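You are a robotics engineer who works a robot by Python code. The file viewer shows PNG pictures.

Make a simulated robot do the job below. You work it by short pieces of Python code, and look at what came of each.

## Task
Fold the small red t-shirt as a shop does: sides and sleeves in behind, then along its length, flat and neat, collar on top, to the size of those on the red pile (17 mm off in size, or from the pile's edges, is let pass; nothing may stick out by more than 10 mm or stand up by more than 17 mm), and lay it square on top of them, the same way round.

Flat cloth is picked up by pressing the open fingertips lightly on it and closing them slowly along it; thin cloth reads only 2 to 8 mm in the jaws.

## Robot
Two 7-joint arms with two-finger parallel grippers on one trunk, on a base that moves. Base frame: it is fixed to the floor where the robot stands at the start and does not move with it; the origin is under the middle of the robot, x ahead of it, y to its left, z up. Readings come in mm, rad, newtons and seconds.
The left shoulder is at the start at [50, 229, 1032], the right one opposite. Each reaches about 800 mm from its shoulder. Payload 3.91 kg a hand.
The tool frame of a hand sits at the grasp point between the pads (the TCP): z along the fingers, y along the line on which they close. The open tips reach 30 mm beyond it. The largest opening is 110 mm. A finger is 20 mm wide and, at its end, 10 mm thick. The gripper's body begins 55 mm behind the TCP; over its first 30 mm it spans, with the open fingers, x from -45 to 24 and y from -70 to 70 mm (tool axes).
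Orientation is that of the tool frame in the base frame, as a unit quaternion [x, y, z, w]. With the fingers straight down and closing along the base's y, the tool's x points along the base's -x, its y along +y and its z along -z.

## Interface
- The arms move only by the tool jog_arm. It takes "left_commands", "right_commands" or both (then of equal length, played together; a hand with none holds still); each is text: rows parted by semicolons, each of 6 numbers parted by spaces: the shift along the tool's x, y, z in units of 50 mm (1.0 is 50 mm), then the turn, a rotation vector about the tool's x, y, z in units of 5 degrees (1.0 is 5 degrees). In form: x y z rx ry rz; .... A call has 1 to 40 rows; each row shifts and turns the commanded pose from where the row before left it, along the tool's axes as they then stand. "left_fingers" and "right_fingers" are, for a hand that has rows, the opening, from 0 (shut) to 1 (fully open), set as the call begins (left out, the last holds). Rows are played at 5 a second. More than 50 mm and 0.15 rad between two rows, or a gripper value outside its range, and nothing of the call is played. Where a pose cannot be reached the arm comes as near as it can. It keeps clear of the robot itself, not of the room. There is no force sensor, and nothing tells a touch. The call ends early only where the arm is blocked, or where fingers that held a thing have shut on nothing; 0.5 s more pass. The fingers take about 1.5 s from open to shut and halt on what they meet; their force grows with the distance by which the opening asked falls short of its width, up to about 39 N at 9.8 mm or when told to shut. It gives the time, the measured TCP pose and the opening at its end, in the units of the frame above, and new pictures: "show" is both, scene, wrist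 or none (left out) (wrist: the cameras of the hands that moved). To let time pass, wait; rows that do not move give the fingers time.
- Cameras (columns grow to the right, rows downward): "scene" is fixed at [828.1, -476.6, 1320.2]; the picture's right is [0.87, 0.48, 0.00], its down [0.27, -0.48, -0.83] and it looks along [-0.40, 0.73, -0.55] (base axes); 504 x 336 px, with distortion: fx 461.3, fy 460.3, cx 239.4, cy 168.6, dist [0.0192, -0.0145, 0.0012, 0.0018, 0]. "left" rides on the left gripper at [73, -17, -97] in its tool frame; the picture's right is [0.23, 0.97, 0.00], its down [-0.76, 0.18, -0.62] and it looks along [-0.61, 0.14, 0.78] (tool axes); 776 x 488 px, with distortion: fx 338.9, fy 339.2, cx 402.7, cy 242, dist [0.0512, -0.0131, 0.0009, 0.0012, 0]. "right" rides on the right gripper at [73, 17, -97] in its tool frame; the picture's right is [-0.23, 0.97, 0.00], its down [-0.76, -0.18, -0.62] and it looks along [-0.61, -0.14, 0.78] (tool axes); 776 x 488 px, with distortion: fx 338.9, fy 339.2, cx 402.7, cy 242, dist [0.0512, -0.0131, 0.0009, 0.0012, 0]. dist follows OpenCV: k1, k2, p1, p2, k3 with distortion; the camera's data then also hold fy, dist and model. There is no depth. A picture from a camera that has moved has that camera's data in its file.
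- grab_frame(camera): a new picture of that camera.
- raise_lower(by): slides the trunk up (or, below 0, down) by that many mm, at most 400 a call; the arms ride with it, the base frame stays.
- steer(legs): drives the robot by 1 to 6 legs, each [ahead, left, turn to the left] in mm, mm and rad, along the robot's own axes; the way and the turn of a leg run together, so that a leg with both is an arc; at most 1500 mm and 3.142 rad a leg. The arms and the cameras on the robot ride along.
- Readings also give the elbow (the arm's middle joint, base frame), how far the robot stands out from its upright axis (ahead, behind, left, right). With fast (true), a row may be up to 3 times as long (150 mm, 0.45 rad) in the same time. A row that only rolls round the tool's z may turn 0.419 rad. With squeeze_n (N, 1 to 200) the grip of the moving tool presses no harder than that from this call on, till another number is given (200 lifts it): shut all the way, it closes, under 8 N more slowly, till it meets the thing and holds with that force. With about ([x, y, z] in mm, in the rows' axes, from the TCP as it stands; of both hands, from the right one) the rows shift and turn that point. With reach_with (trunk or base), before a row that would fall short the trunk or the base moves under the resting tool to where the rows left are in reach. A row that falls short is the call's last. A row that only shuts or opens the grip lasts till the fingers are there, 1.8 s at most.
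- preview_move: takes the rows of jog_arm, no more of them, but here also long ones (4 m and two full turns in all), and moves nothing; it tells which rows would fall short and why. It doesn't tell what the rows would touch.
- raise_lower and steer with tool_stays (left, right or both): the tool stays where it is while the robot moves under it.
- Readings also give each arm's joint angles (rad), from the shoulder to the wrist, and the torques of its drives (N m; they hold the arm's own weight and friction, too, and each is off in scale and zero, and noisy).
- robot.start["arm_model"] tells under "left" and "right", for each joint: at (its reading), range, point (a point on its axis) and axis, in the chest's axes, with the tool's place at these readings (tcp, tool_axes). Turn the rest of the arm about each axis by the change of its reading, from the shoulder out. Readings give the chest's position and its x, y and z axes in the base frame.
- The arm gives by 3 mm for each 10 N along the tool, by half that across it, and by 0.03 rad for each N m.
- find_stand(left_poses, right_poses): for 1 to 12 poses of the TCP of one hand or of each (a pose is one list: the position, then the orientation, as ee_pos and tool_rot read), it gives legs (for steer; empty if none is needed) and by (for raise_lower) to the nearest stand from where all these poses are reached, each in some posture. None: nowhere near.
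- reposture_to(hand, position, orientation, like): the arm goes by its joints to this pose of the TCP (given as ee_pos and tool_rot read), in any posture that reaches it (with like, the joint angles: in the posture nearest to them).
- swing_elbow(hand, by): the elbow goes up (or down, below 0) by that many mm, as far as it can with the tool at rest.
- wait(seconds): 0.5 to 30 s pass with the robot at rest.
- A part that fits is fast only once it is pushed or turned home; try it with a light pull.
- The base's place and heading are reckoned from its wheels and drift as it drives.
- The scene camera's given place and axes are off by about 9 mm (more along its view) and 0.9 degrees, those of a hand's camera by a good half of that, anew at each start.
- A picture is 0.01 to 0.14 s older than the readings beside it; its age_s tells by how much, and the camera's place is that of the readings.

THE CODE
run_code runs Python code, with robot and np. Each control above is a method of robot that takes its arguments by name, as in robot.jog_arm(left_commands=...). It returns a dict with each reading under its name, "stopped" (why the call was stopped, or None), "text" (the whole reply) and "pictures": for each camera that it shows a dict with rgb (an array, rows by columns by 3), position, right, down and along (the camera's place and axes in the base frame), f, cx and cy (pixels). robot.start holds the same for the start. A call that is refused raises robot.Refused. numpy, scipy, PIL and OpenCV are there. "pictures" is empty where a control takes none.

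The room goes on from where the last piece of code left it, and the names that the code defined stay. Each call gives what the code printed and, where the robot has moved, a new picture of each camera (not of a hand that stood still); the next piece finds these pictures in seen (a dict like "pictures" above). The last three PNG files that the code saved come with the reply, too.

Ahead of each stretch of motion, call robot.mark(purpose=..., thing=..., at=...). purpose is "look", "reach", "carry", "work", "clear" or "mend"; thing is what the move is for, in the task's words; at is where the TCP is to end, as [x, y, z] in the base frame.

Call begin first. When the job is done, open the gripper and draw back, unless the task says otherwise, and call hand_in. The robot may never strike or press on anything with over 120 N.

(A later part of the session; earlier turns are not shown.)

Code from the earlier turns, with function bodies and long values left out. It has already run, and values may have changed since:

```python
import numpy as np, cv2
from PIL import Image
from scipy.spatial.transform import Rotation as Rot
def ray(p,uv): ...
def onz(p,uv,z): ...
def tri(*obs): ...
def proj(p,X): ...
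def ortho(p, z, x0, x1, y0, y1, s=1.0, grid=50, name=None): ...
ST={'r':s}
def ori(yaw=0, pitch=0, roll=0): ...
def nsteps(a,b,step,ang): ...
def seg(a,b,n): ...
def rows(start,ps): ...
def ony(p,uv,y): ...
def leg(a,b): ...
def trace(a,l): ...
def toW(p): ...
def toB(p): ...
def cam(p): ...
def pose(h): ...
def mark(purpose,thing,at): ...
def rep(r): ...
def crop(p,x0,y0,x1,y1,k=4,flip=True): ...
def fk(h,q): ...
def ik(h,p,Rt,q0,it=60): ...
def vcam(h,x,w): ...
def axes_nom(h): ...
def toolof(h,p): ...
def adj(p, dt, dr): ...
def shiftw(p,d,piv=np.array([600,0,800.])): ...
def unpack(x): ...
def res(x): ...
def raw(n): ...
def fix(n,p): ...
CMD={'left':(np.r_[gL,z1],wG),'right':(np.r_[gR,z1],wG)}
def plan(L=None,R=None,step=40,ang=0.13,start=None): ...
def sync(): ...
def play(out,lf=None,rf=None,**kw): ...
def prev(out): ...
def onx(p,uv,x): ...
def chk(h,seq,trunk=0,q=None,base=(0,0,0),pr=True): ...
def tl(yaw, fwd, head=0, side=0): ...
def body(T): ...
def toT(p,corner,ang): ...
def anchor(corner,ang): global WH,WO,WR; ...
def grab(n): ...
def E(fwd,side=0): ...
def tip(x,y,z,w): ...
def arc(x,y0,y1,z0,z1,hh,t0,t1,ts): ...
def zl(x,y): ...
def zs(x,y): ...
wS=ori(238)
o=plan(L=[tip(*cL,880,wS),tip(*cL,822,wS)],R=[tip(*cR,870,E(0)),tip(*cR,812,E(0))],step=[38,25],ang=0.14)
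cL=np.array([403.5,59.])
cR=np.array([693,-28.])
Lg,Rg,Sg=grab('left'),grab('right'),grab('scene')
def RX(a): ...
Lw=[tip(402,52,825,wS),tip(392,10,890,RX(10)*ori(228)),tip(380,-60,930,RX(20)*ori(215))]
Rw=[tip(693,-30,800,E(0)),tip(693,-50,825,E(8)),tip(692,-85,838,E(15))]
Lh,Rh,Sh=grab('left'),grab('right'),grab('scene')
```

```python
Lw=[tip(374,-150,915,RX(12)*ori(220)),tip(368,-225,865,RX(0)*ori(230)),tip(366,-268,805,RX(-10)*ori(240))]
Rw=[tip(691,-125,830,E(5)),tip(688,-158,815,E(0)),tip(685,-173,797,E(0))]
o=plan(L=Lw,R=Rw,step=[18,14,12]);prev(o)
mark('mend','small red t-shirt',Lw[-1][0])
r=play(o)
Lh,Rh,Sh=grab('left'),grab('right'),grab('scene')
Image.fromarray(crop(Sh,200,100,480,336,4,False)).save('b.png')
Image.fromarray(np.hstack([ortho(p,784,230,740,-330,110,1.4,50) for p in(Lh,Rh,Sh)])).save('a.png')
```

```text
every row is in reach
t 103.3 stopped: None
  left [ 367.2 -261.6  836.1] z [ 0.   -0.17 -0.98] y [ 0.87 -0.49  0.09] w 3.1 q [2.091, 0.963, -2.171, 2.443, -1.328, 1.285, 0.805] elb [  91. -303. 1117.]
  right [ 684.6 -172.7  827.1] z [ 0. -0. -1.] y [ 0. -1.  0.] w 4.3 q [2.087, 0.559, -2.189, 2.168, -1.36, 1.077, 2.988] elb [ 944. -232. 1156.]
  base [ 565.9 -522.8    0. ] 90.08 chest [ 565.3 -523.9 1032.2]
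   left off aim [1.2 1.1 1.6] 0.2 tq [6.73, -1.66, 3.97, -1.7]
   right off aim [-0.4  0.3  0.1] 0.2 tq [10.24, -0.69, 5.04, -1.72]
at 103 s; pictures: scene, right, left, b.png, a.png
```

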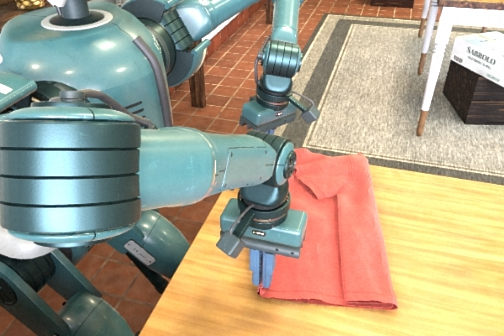

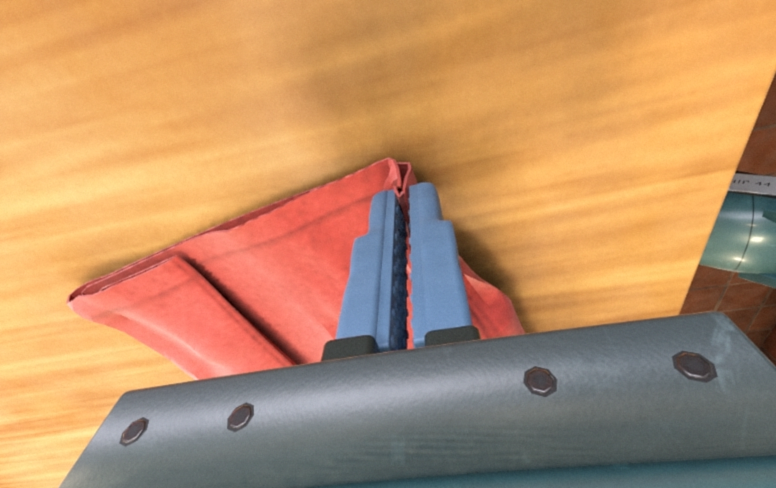

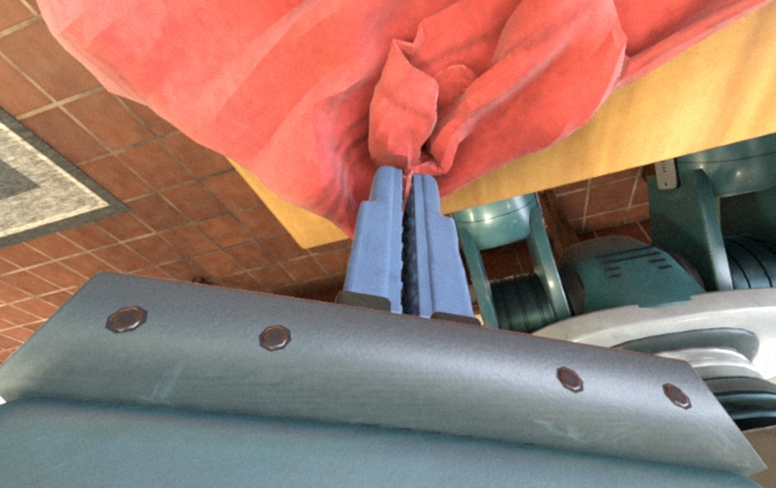

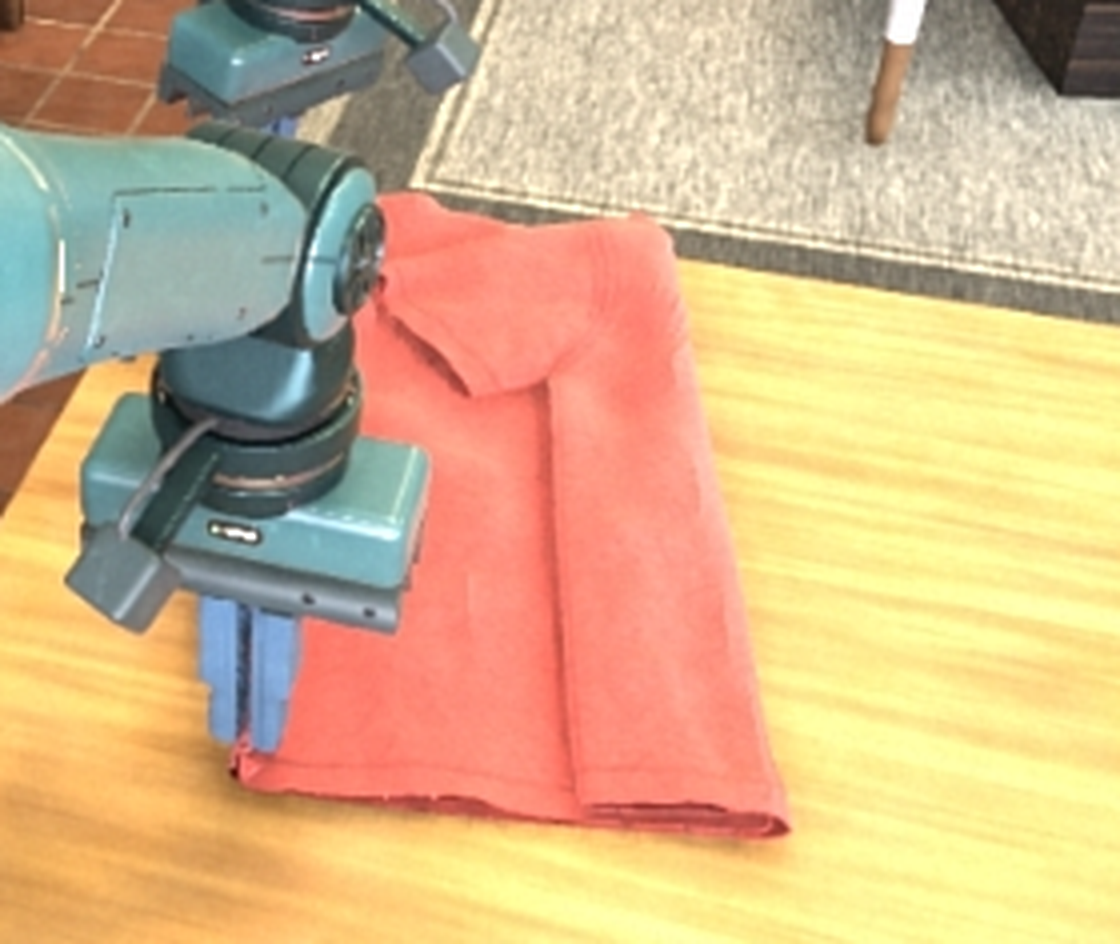

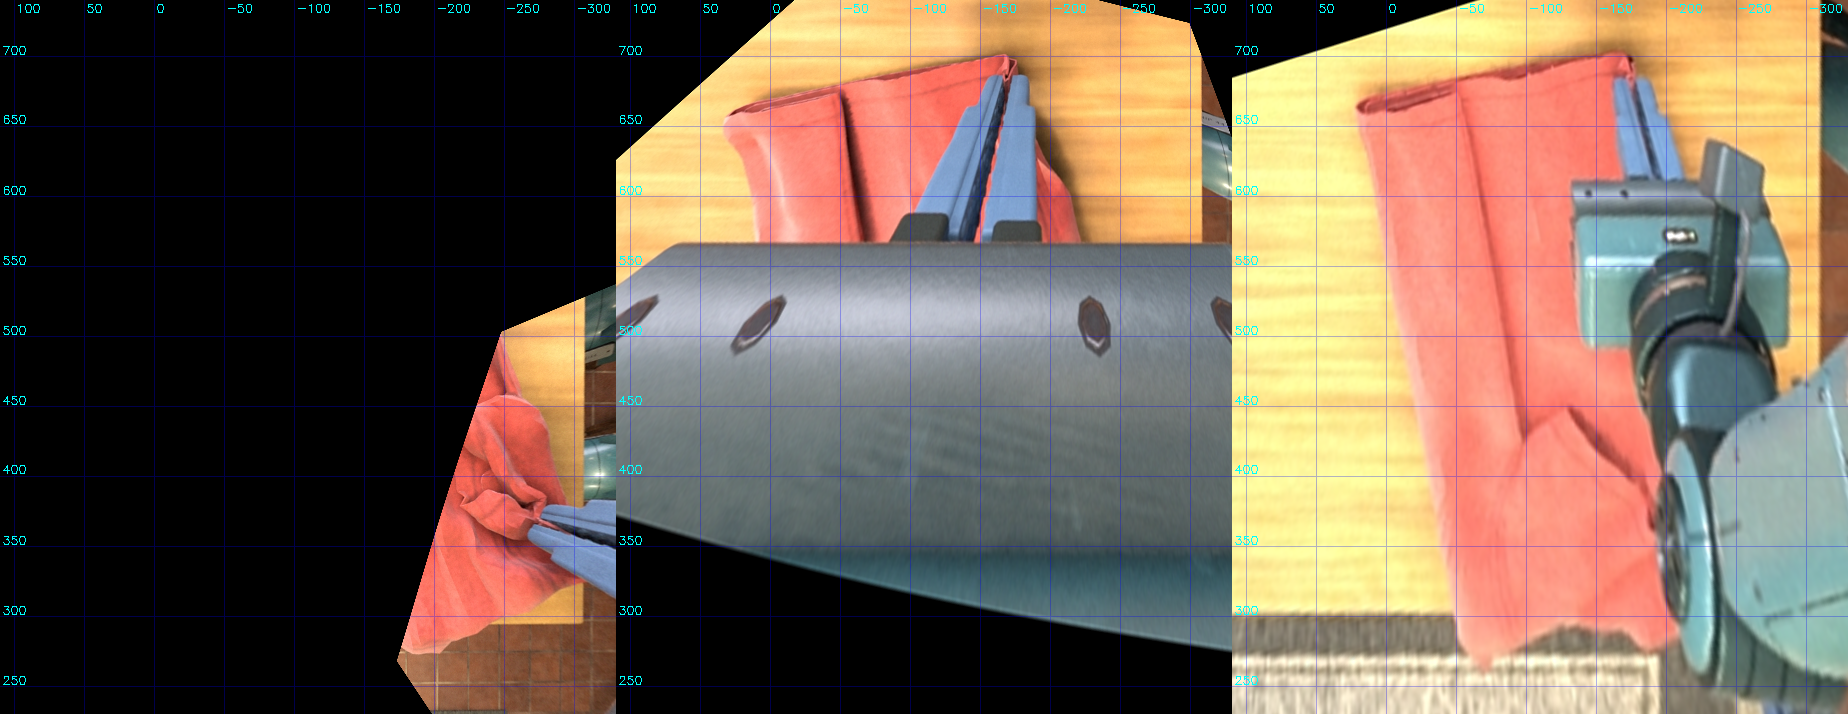

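```python
print(ST['r']['time'],CMD['left'][0],CMD['right'][0])
ang=np.radians(11);O2=np.array([662,25.]);av=np.array([-np.cos(ang),-np.sin(ang)]);bv=np.array([np.sin(ang),-np.cos(ang)])
def AB(a,b): return O2+a*av+b*bv
def ab(p): return np.array([(np.array(p[:2])-O2)@av,(np.array(p[:2])-O2)@bv])
def EY(t,yaw=11): return Rot.from_euler('z',yaw,degrees=True)*E(t)
Lw=[tip(*AB(340,228),850,RX(-8)*ori(232)),tip(*AB(332,205),900,RX(-5)*ori(222)),tip(*AB(329,165),915,RX(-3)*ori(220)),tip(*AB(329,115),898,RX(-3)*ori(230)),tip(*AB(330,75),862,RX(-4)*ori(241)),tip(*AB(331,52),828,RX(-5)*ori(248))]
Rw=[tip(*AB(15,197),803,EY(-3,3)),tip(*AB(15,192),810,EY(-6,6)),tip(*AB(15,180),814,EY(-10,9)),tip(*AB(15,168),812,EY(-15)),tip(*AB(15,158),806,EY(-20)),tip(*AB(15,152),800,EY(-25))]
o=plan(L=Lw,R=Rw,step=15);print(len(o['left']));prev(o)
mark('mend','small red t-shirt',Lw[-1][0])
r=play(o)
Li,Ri,Si=grab('left'),grab('right'),grab('scene')
Image.fromarray(crop(Si,200,100,480,336,4,False)).save('b.png')
Image.fromarray(np.hstack([ortho(p,786,230,740,-290,70,1.6,50) for p in(Li,Ri,Si)])).save('a.png')
```

```text
103.3 [ 366.   -262.79  834.54] [ 685. -173.  827.]
22
every row is in reach
t 108.2 stopped: None
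  left [347.6 -85.9 859.7] z [ 0.   -0.08 -1.  ] y [ 0.93 -0.37  0.03] w 3.1 q [2.021, 0.789, -2.103, 1.827, -1.244, 1.354, 0.522] elb [ 128. -262. 1123.]
  right [ 673.6 -114.9  827.9] z [ 0.08 -0.42 -0.91] y [ 0.18 -0.89  0.42] w 4.2 q [1.862, 0.384, -2.082, 1.571, -0.946, 1.485, 2.358] elb [ 894. -189. 1107.]
  base [ 565.9 -522.8    0. ] 90.08 chest [ 565.1 -524.2 1031.6]
   left off aim [0.6 0.7 1.8] 0.3 tq [9.14, -1.86, 5.4, -2.84]
   right off aim [-0.3 -0.3  0.7] 0.3 tq [13.32, -0.15, 5.24, -1.76]
at 108 s; pictures: scene, right, left, b.png, a.png
```

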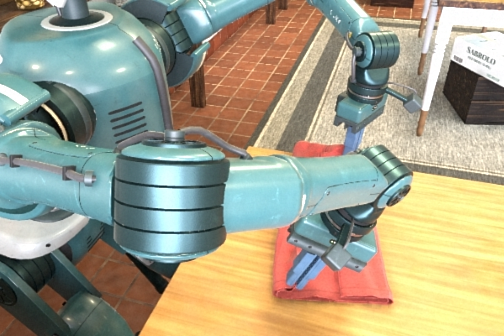

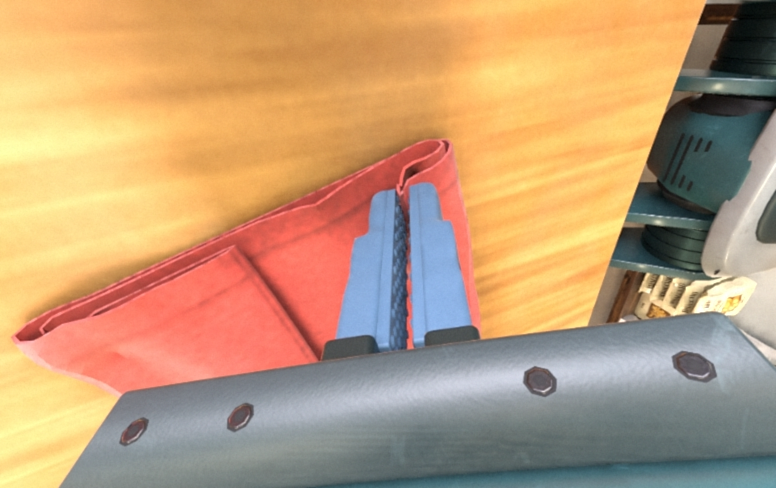

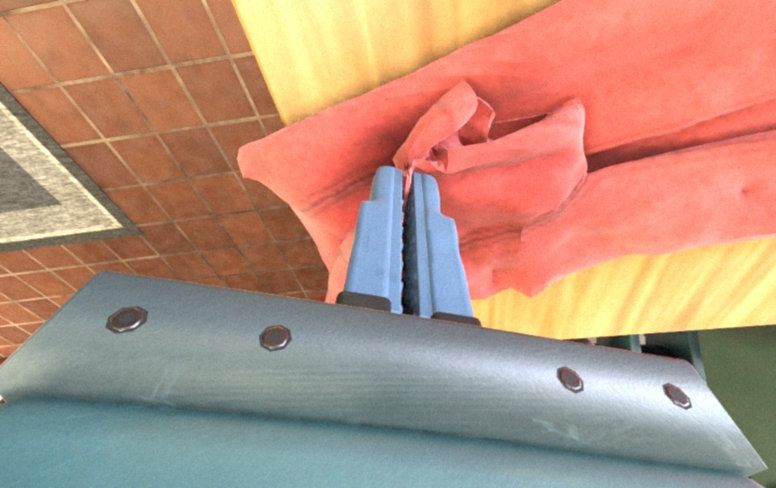

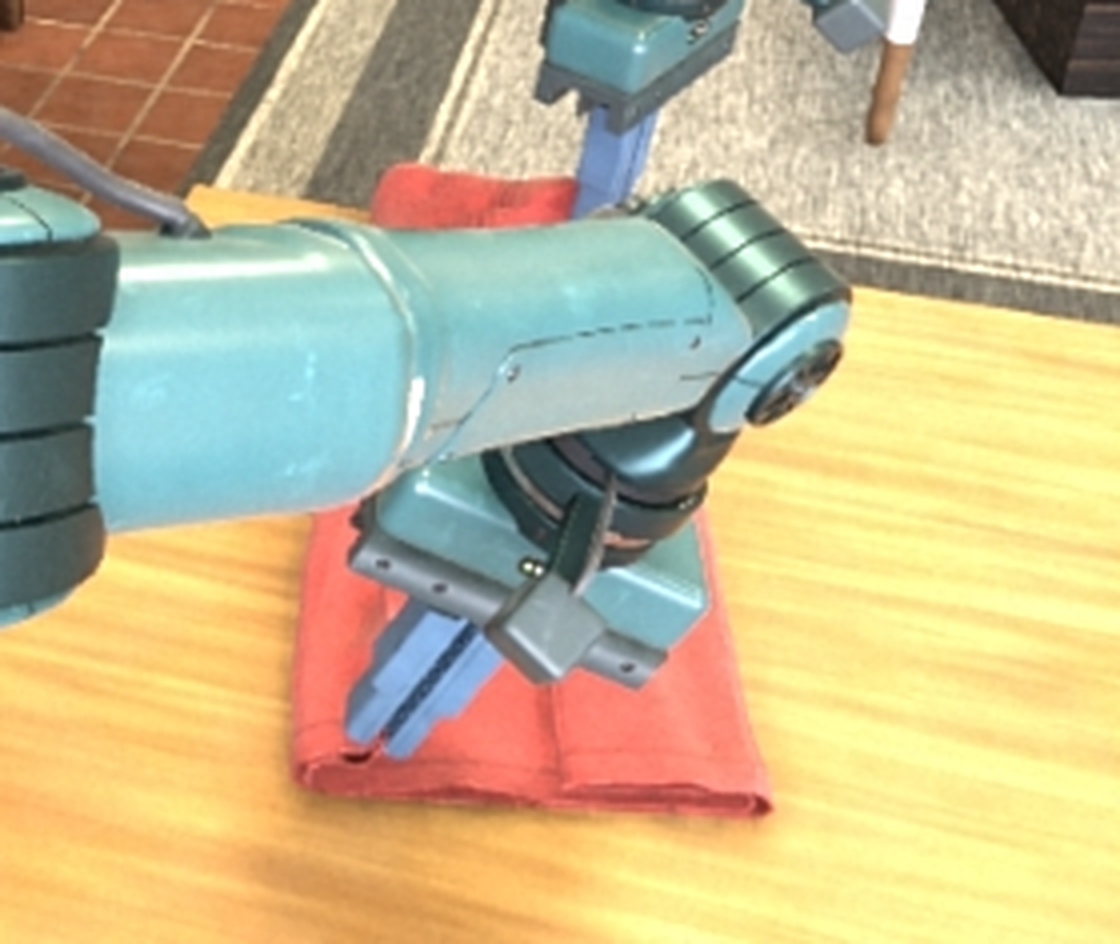

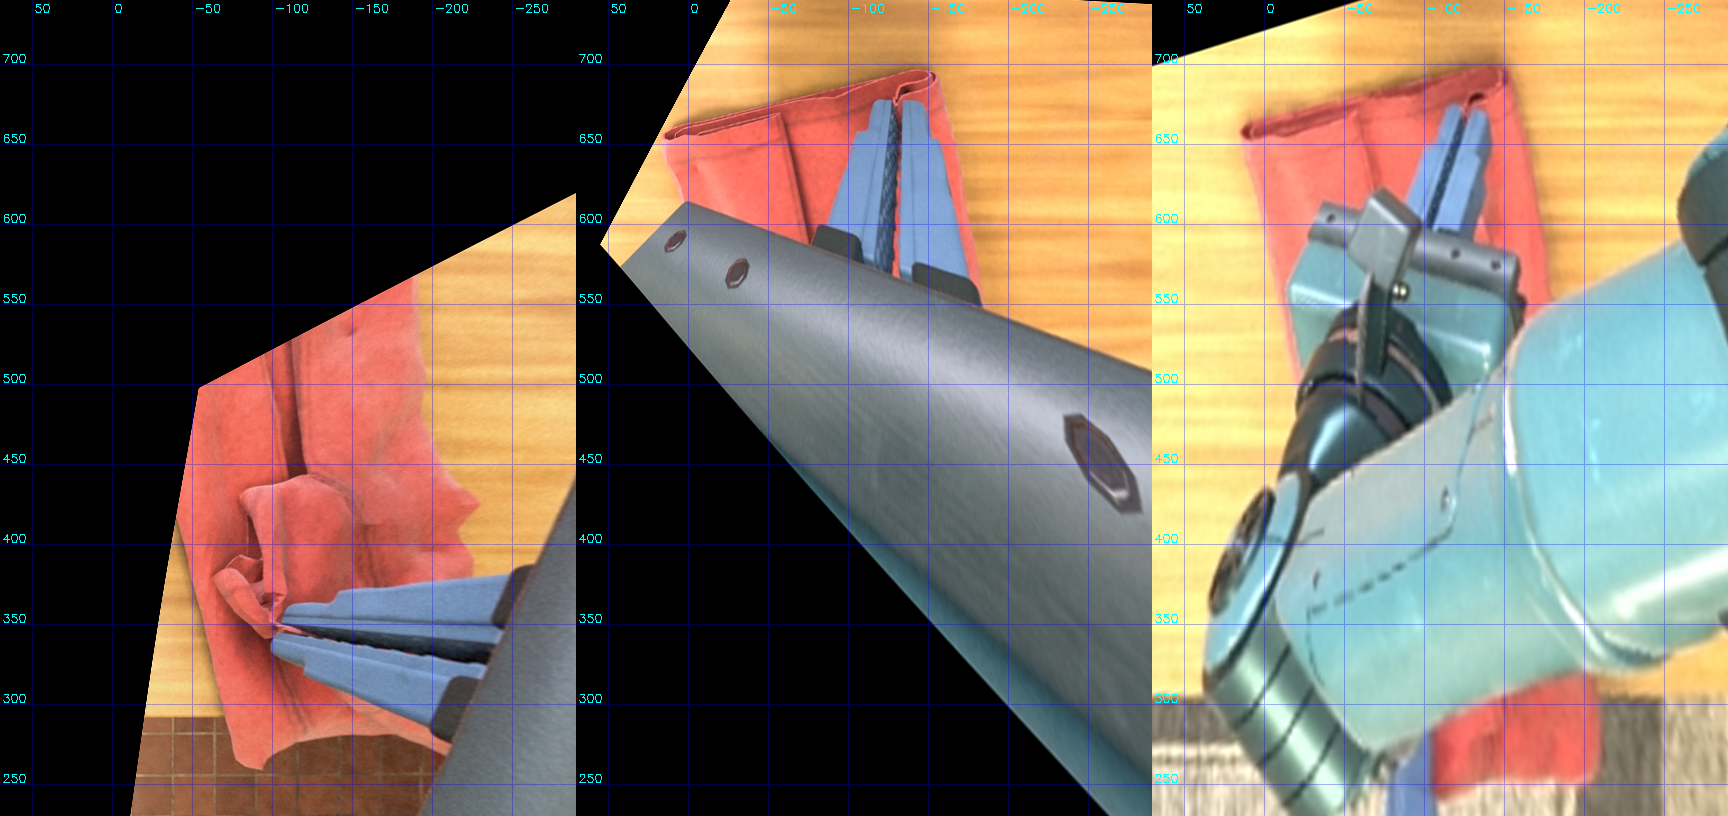

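```python
print(ST['r']['time']);Li,Ri,Si=grab('left'),grab('right'),grab('scene')
Image.fromarray(crop(Li,220,20,700,330,3)).save('a.png')
Image.fromarray(crop(Ri,300,110,520,260,6)).save('b.png')
print('fold2 hem',tri((Ri,(449,141)),(Si,(274.3,292.5))),'fold1 hem',tri((Ri,(14,339)),(Si,(392.8,301.5))))
```

```text
108.2
fold2 hem (array([ 696.9, -150.3,  792.5]), [0.5, 0.5]) fold1 hem (array([655.7,  15.5, 785.4]), [0.7, 0.7])
at 108 s; pictures: a.png, b.png
```

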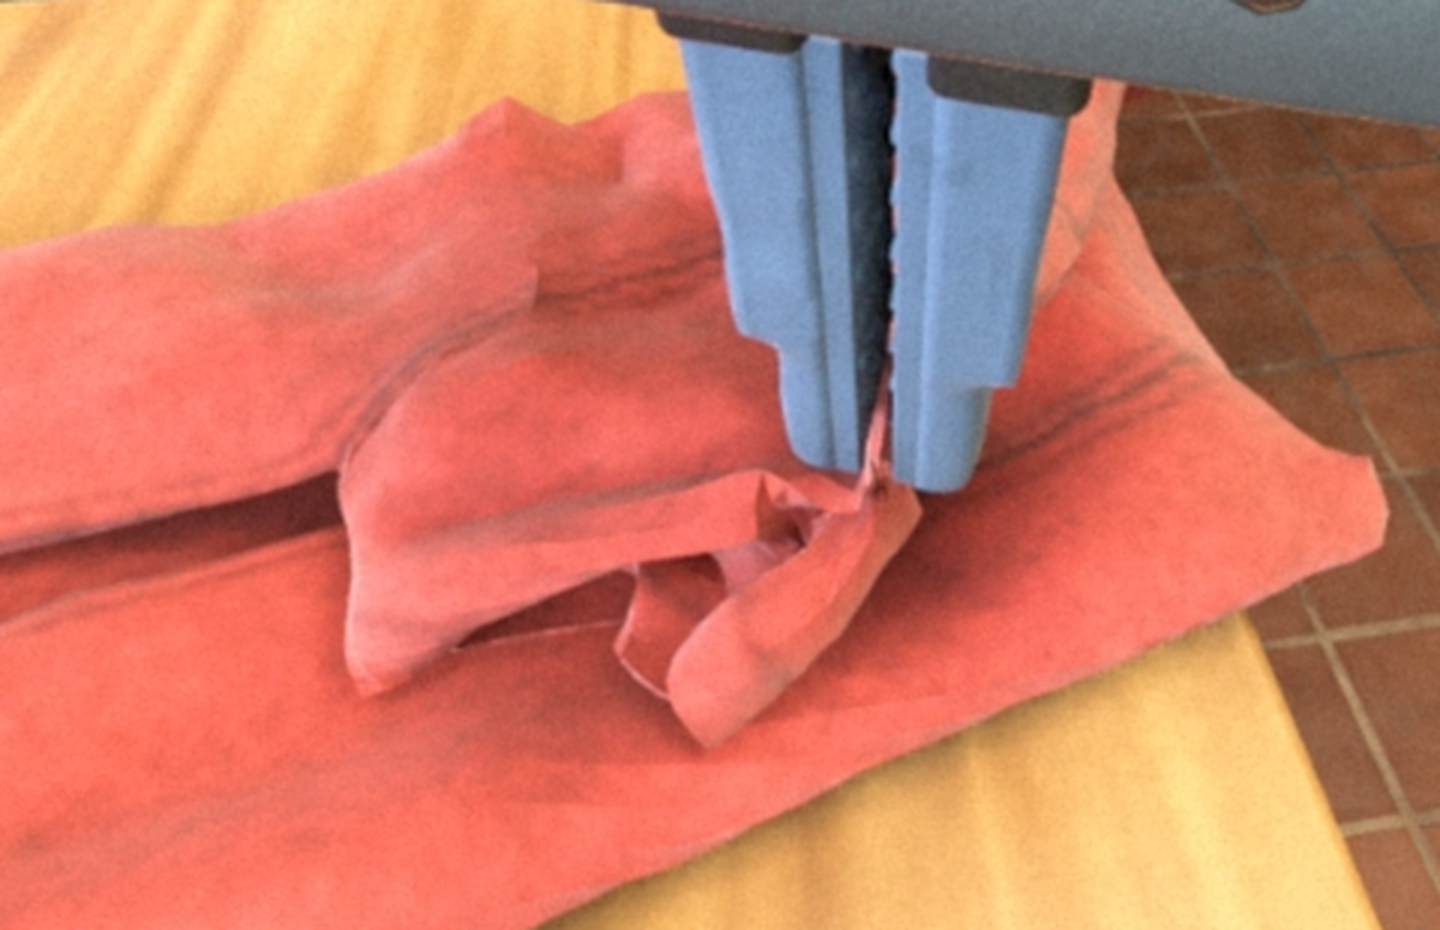

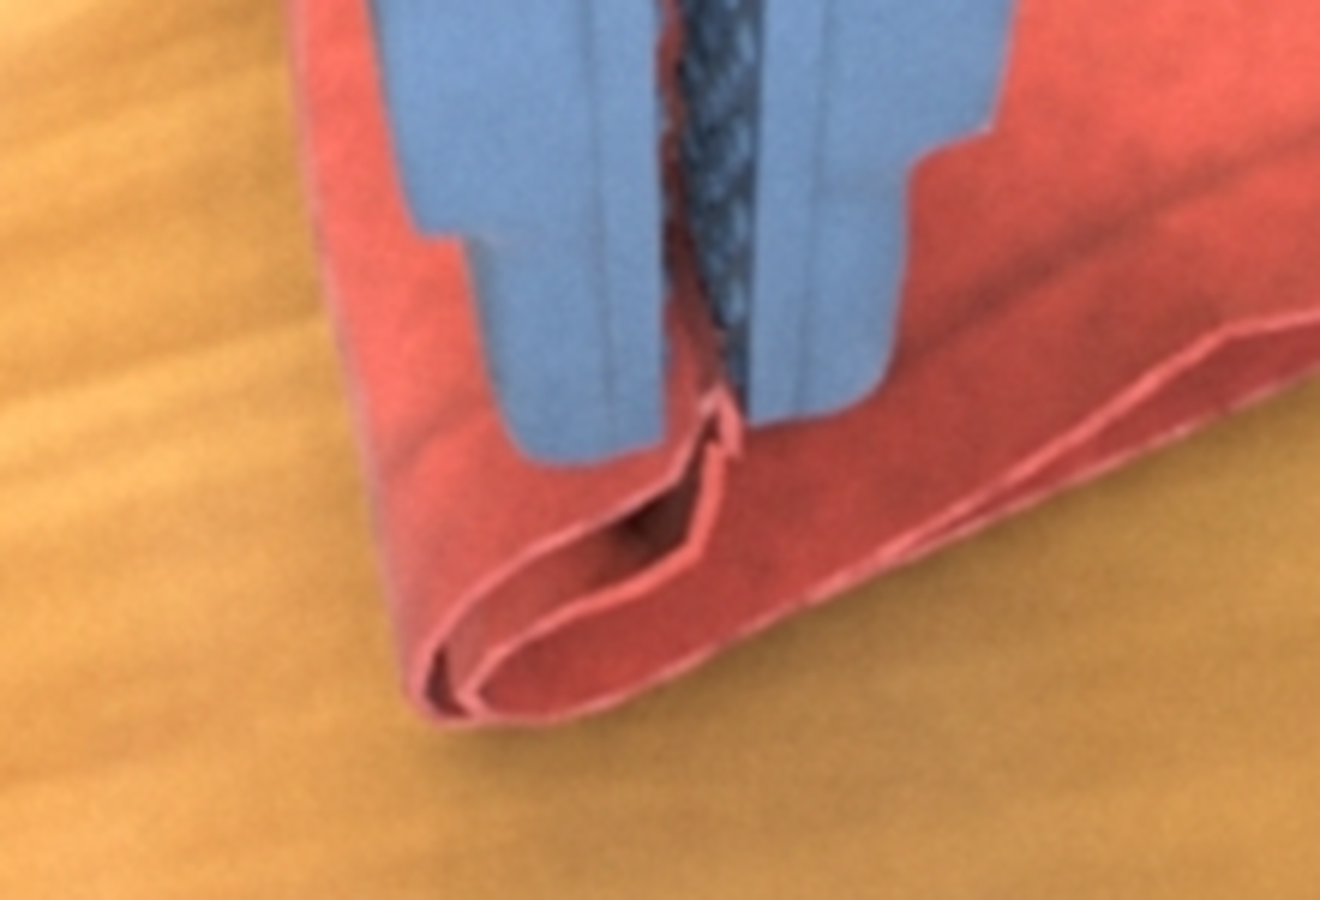

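```python
def frame(O,deg):
    global O2,av,bv
    a_=np.radians(deg);O2=np.array(O,float);av=np.array([-np.cos(a_),-np.sin(a_)]);bv=np.array([np.sin(a_),-np.cos(a_)])
frame((655.7,15.5),13.2)
Lw=[tip(*AB(330,42),803,RX(-5)*ori(250))];Rw=[tip(*AB(13,147),792,EY(-25,13))]
r=play(plan(L=Lw,R=Rw,step=7))
Lj,Rj,Sj=grab('left'),grab('right'),grab('scene')
Image.fromarray(crop(Lj,220,20,700,330,3)).save('b.png')
Image.fromarray(np.hstack([ortho(p,786,230,740,-290,70,1.6,50) for p in(Lj,Rj,Sj)])).save('a.png')
```

```text
t 109.4 stopped: None
  left [344.4 -96.5 834.1] z [ 0.   -0.08 -1.  ] y [ 0.94 -0.34  0.03] w 3.1 q [1.984, 0.813, -2.129, 1.873, -1.293, 1.304, 0.578] elb [ 123. -264. 1112.]
  right [ 674.2 -117.9  819.9] z [ 0.09 -0.41 -0.91] y [ 0.2  -0.88  0.42] w 4.2 q [1.852, 0.382, -2.087, 1.585, -0.967, 1.471, 2.34] elb [ 893. -188. 1104.]
  base [ 565.9 -522.8    0. ] 90.08 chest [ 565.1 -524.  1031.6]
   left off aim [0.4 1.6 1.2] 0.3 tq [8.72, -1.4, 4.99, -2.32]
   right off aim [0.5 0.3 0.7] 0.3 tq [13.14, 0.07, 4.81, -2.0]
at 109 s; pictures: scene, right, left, b.png, a.png
```

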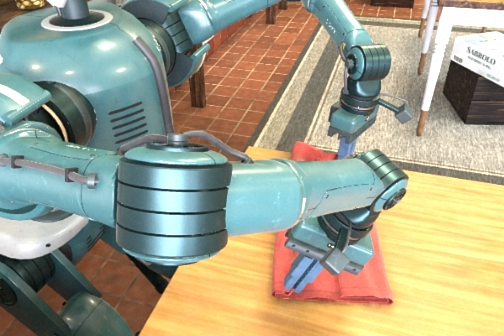

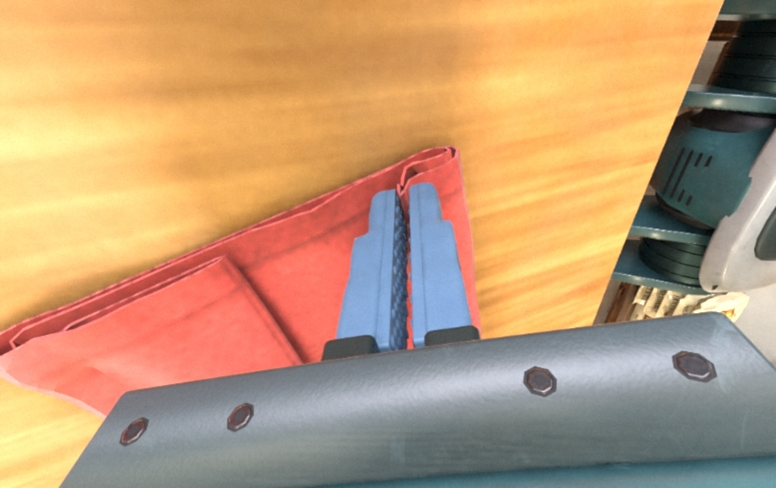

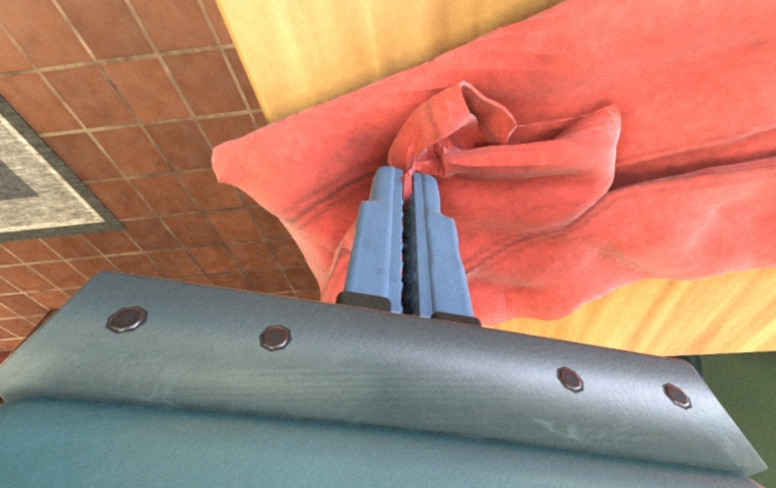

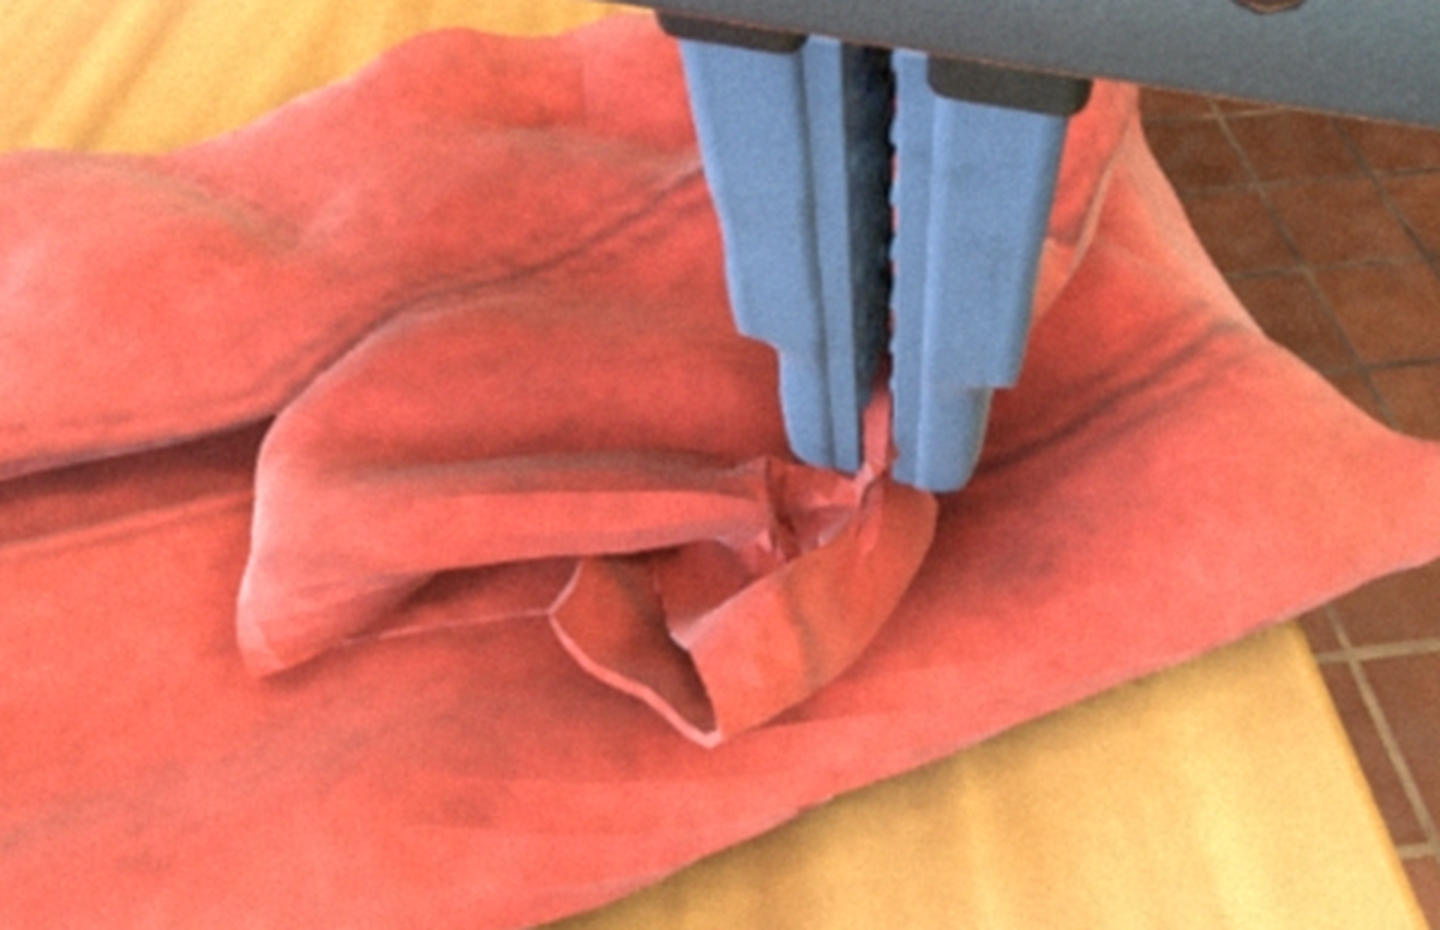

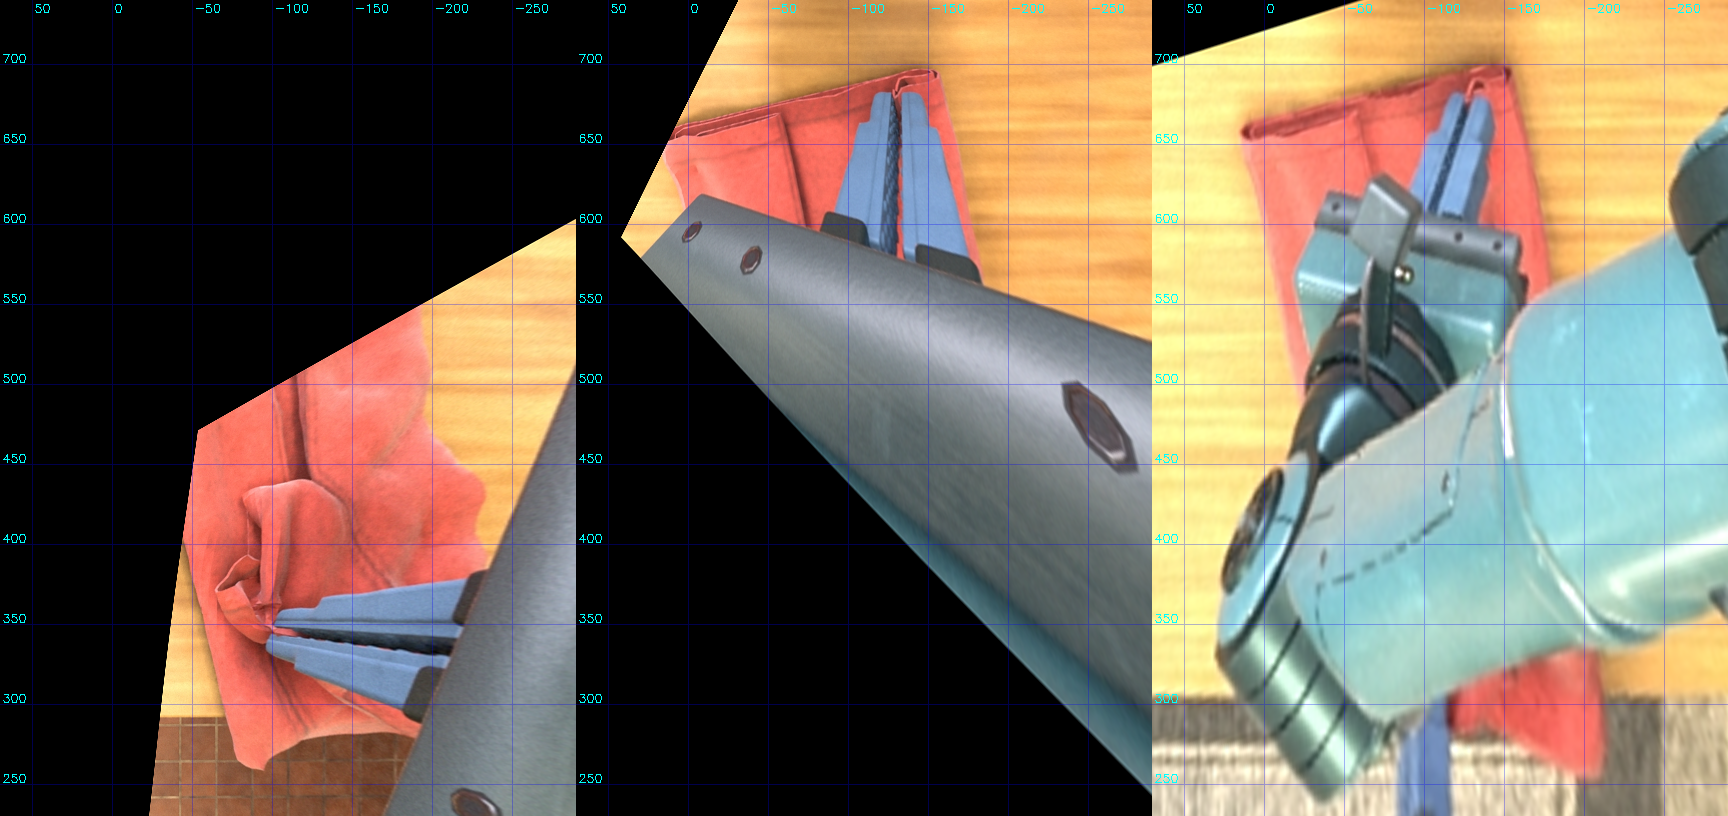

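```python
mark('mend','small red t-shirt',[600,-200,1010])
Rw=[tip(*AB(13,141),794,EY(-25,13)),tip(*AB(13,132),798,EY(-25,13)),tip(*AB(13,122),825,EY(-15,13)),([660,-150,930],EY(0,0)),([610,-210,1000],EY(0,-25))]
o=plan(R=Rw,step=[3,5,14,38,38]);prev(o)
r=play(o,rf=0.2)
Lk,Rk,Sk=grab('left'),grab('right'),grab('scene')
Image.fromarray(crop(Sk,240,100,440,336,5,False)).save('b.png')
Image.fromarray(np.hstack([ortho(p,786,230,740,-290,70,1.6,50) for p in(Lk,Rk,Sk)])).save('a.png')
```

```text
every row is in reach
t 113.0 stopped: None
  left [344.8 -97.1 834.1] z [ 0.   -0.08 -1.  ] y [ 0.94 -0.34  0.03] w 3.1 q [1.984, 0.813, -2.129, 1.876, -1.293, 1.304, 0.579] elb [ 123. -264. 1112.]
  right [ 609.5 -209.2 1000.3] z [-0.  0. -1.] y [-0.42 -0.91  0.  ] w 22.2 q [2.817, 0.176, -2.304, 2.016, -0.408, 1.066, 3.007] elb [ 834. -363. 1319.]
  base [ 565.  -522.1    0. ] 89.96 chest [ 565.1 -524.  1031.7]
   right off aim [-0.5  0.8  0.3] 0.2 tq [6.06, 2.45, 2.87, -5.37]
at 113 s; pictures: scene, right, b.png, a.png
```

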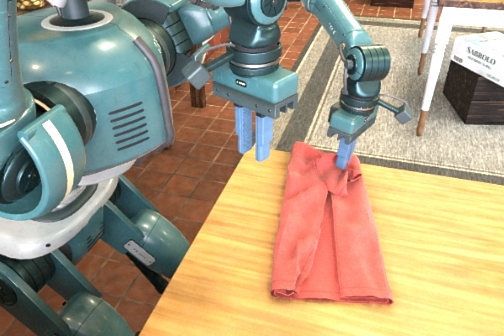

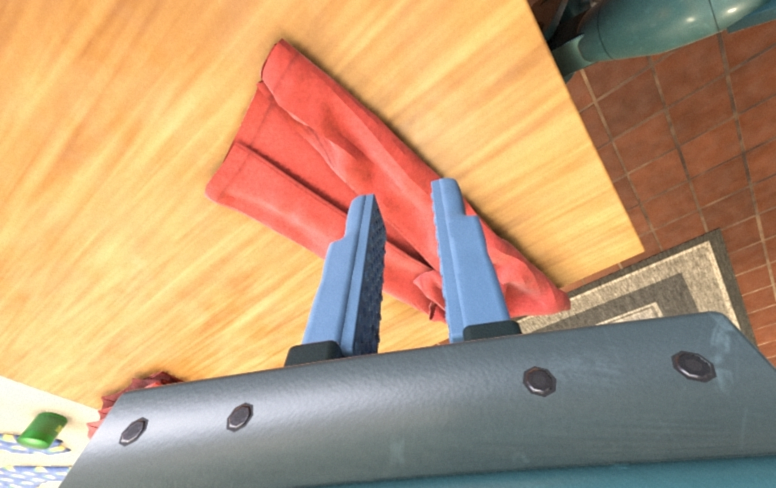

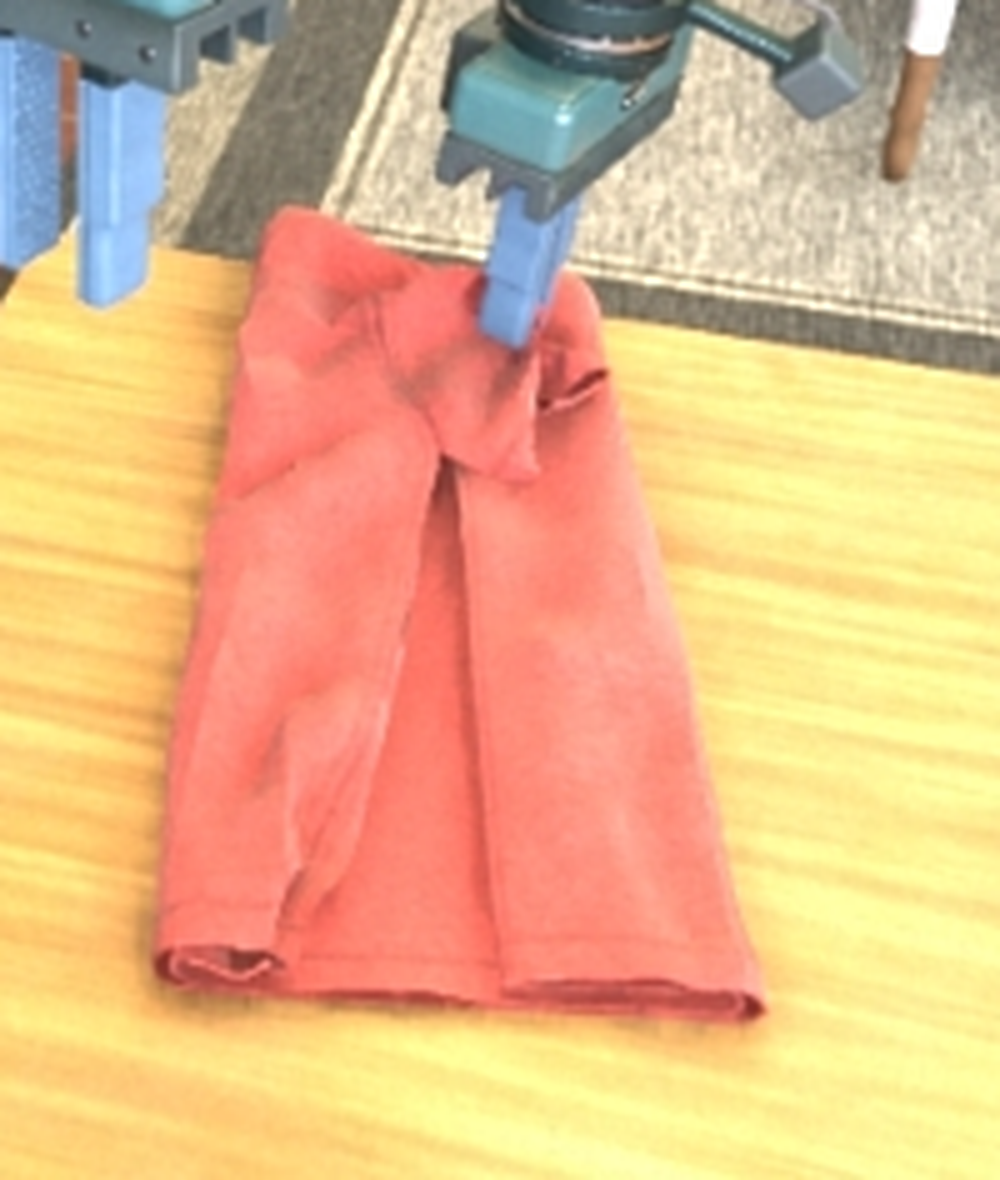

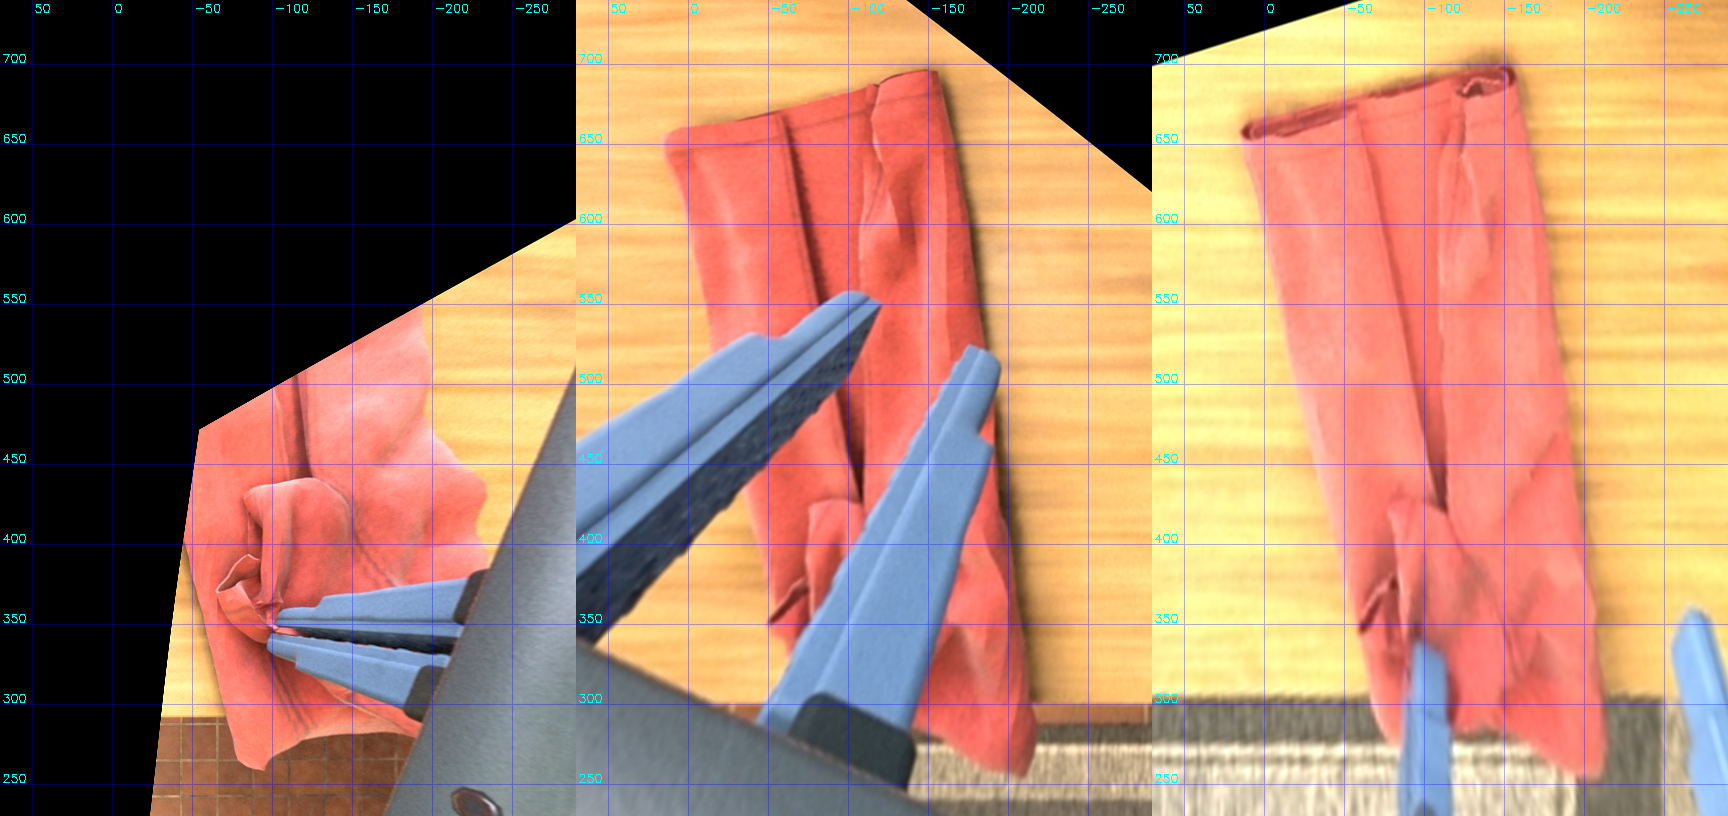

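```python
wP=ori(283)
Rw=[tip(*AB(56,170),900,ori(220)),tip(*AB(56,161),815,wP),tip(*AB(56,161),784,wP)]
o=plan(R=Rw,step=[35,30,9],ang=0.145);prev(o)
mark('mend','small red t-shirt',Rw[-1][0])
r=play(o,rf=0.55,squeeze_n=200)
Lw=[tip(*AB(336,62),830,RX(-4)*ori(246)),tip(*AB(344,115),872,RX(0)*ori(232)),tip(*AB(348,178),893,RX(3)*ori(220))]
mark('mend','small red t-shirt',Lw[-1][0])
r=play(plan(L=Lw,step=14))
Lk,Rk,Sk=grab('left'),grab('right'),grab('scene')
Image.fromarray(crop(Sk,240,60,440,336,4,False)).save('b.png')
```

```text
every row is in reach
t 117.4 stopped: None
  left [344.9 -97.2 834.3] z [ 0.   -0.08 -1.  ] y [ 0.94 -0.34  0.03] w 3.1 q [1.998, 0.806, -2.149, 1.876, -1.285, 1.29, 0.576] elb [ 124. -263. 1116.]
  right [ 638.1 -153.8  815.2] z [ 0. -0. -1.] y [0.97 0.22 0.  ] w 60.1 q [2.11, 0.328, -2.251, 2.023, -1.248, 0.951, 1.185] elb [ 879. -211. 1175.]
  base [ 564.9 -522.2    0. ] 89.96 chest [ 565.  -523.8 1032.3]
   right off aim [0.2 0.3 1.2] 0.2 tq [9.98, -0.55, 3.87, -2.0]
t 120.3 stopped: None
  left [ 358.6 -237.   924.6] z [ 0.    0.05 -1.  ] y [ 0.65 -0.76 -0.04] w 3.0 q [2.311, 1.061, -1.991, 2.459, -1.218, 1.445, 0.438] elb [  75. -345. 1139.]
  right [ 637.8 -153.9  815.3] z [ 0. -0. -1.] y [ 0.97  0.23 -0.  ] w 60.3 q [2.11, 0.328, -2.25, 2.025, -1.248, 0.951, 1.185] elb [ 879. -211. 1174.]
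  base [ 564.9 -522.2    0. ] 89.96 chest [ 565.1 -523.8 1032. ]
   left off aim [1.  1.8 1.6] 0.4 tq [5.03, -2.67, 4.0, -3.05]
at 121 s; pictures: scene, right, left, b.png
```

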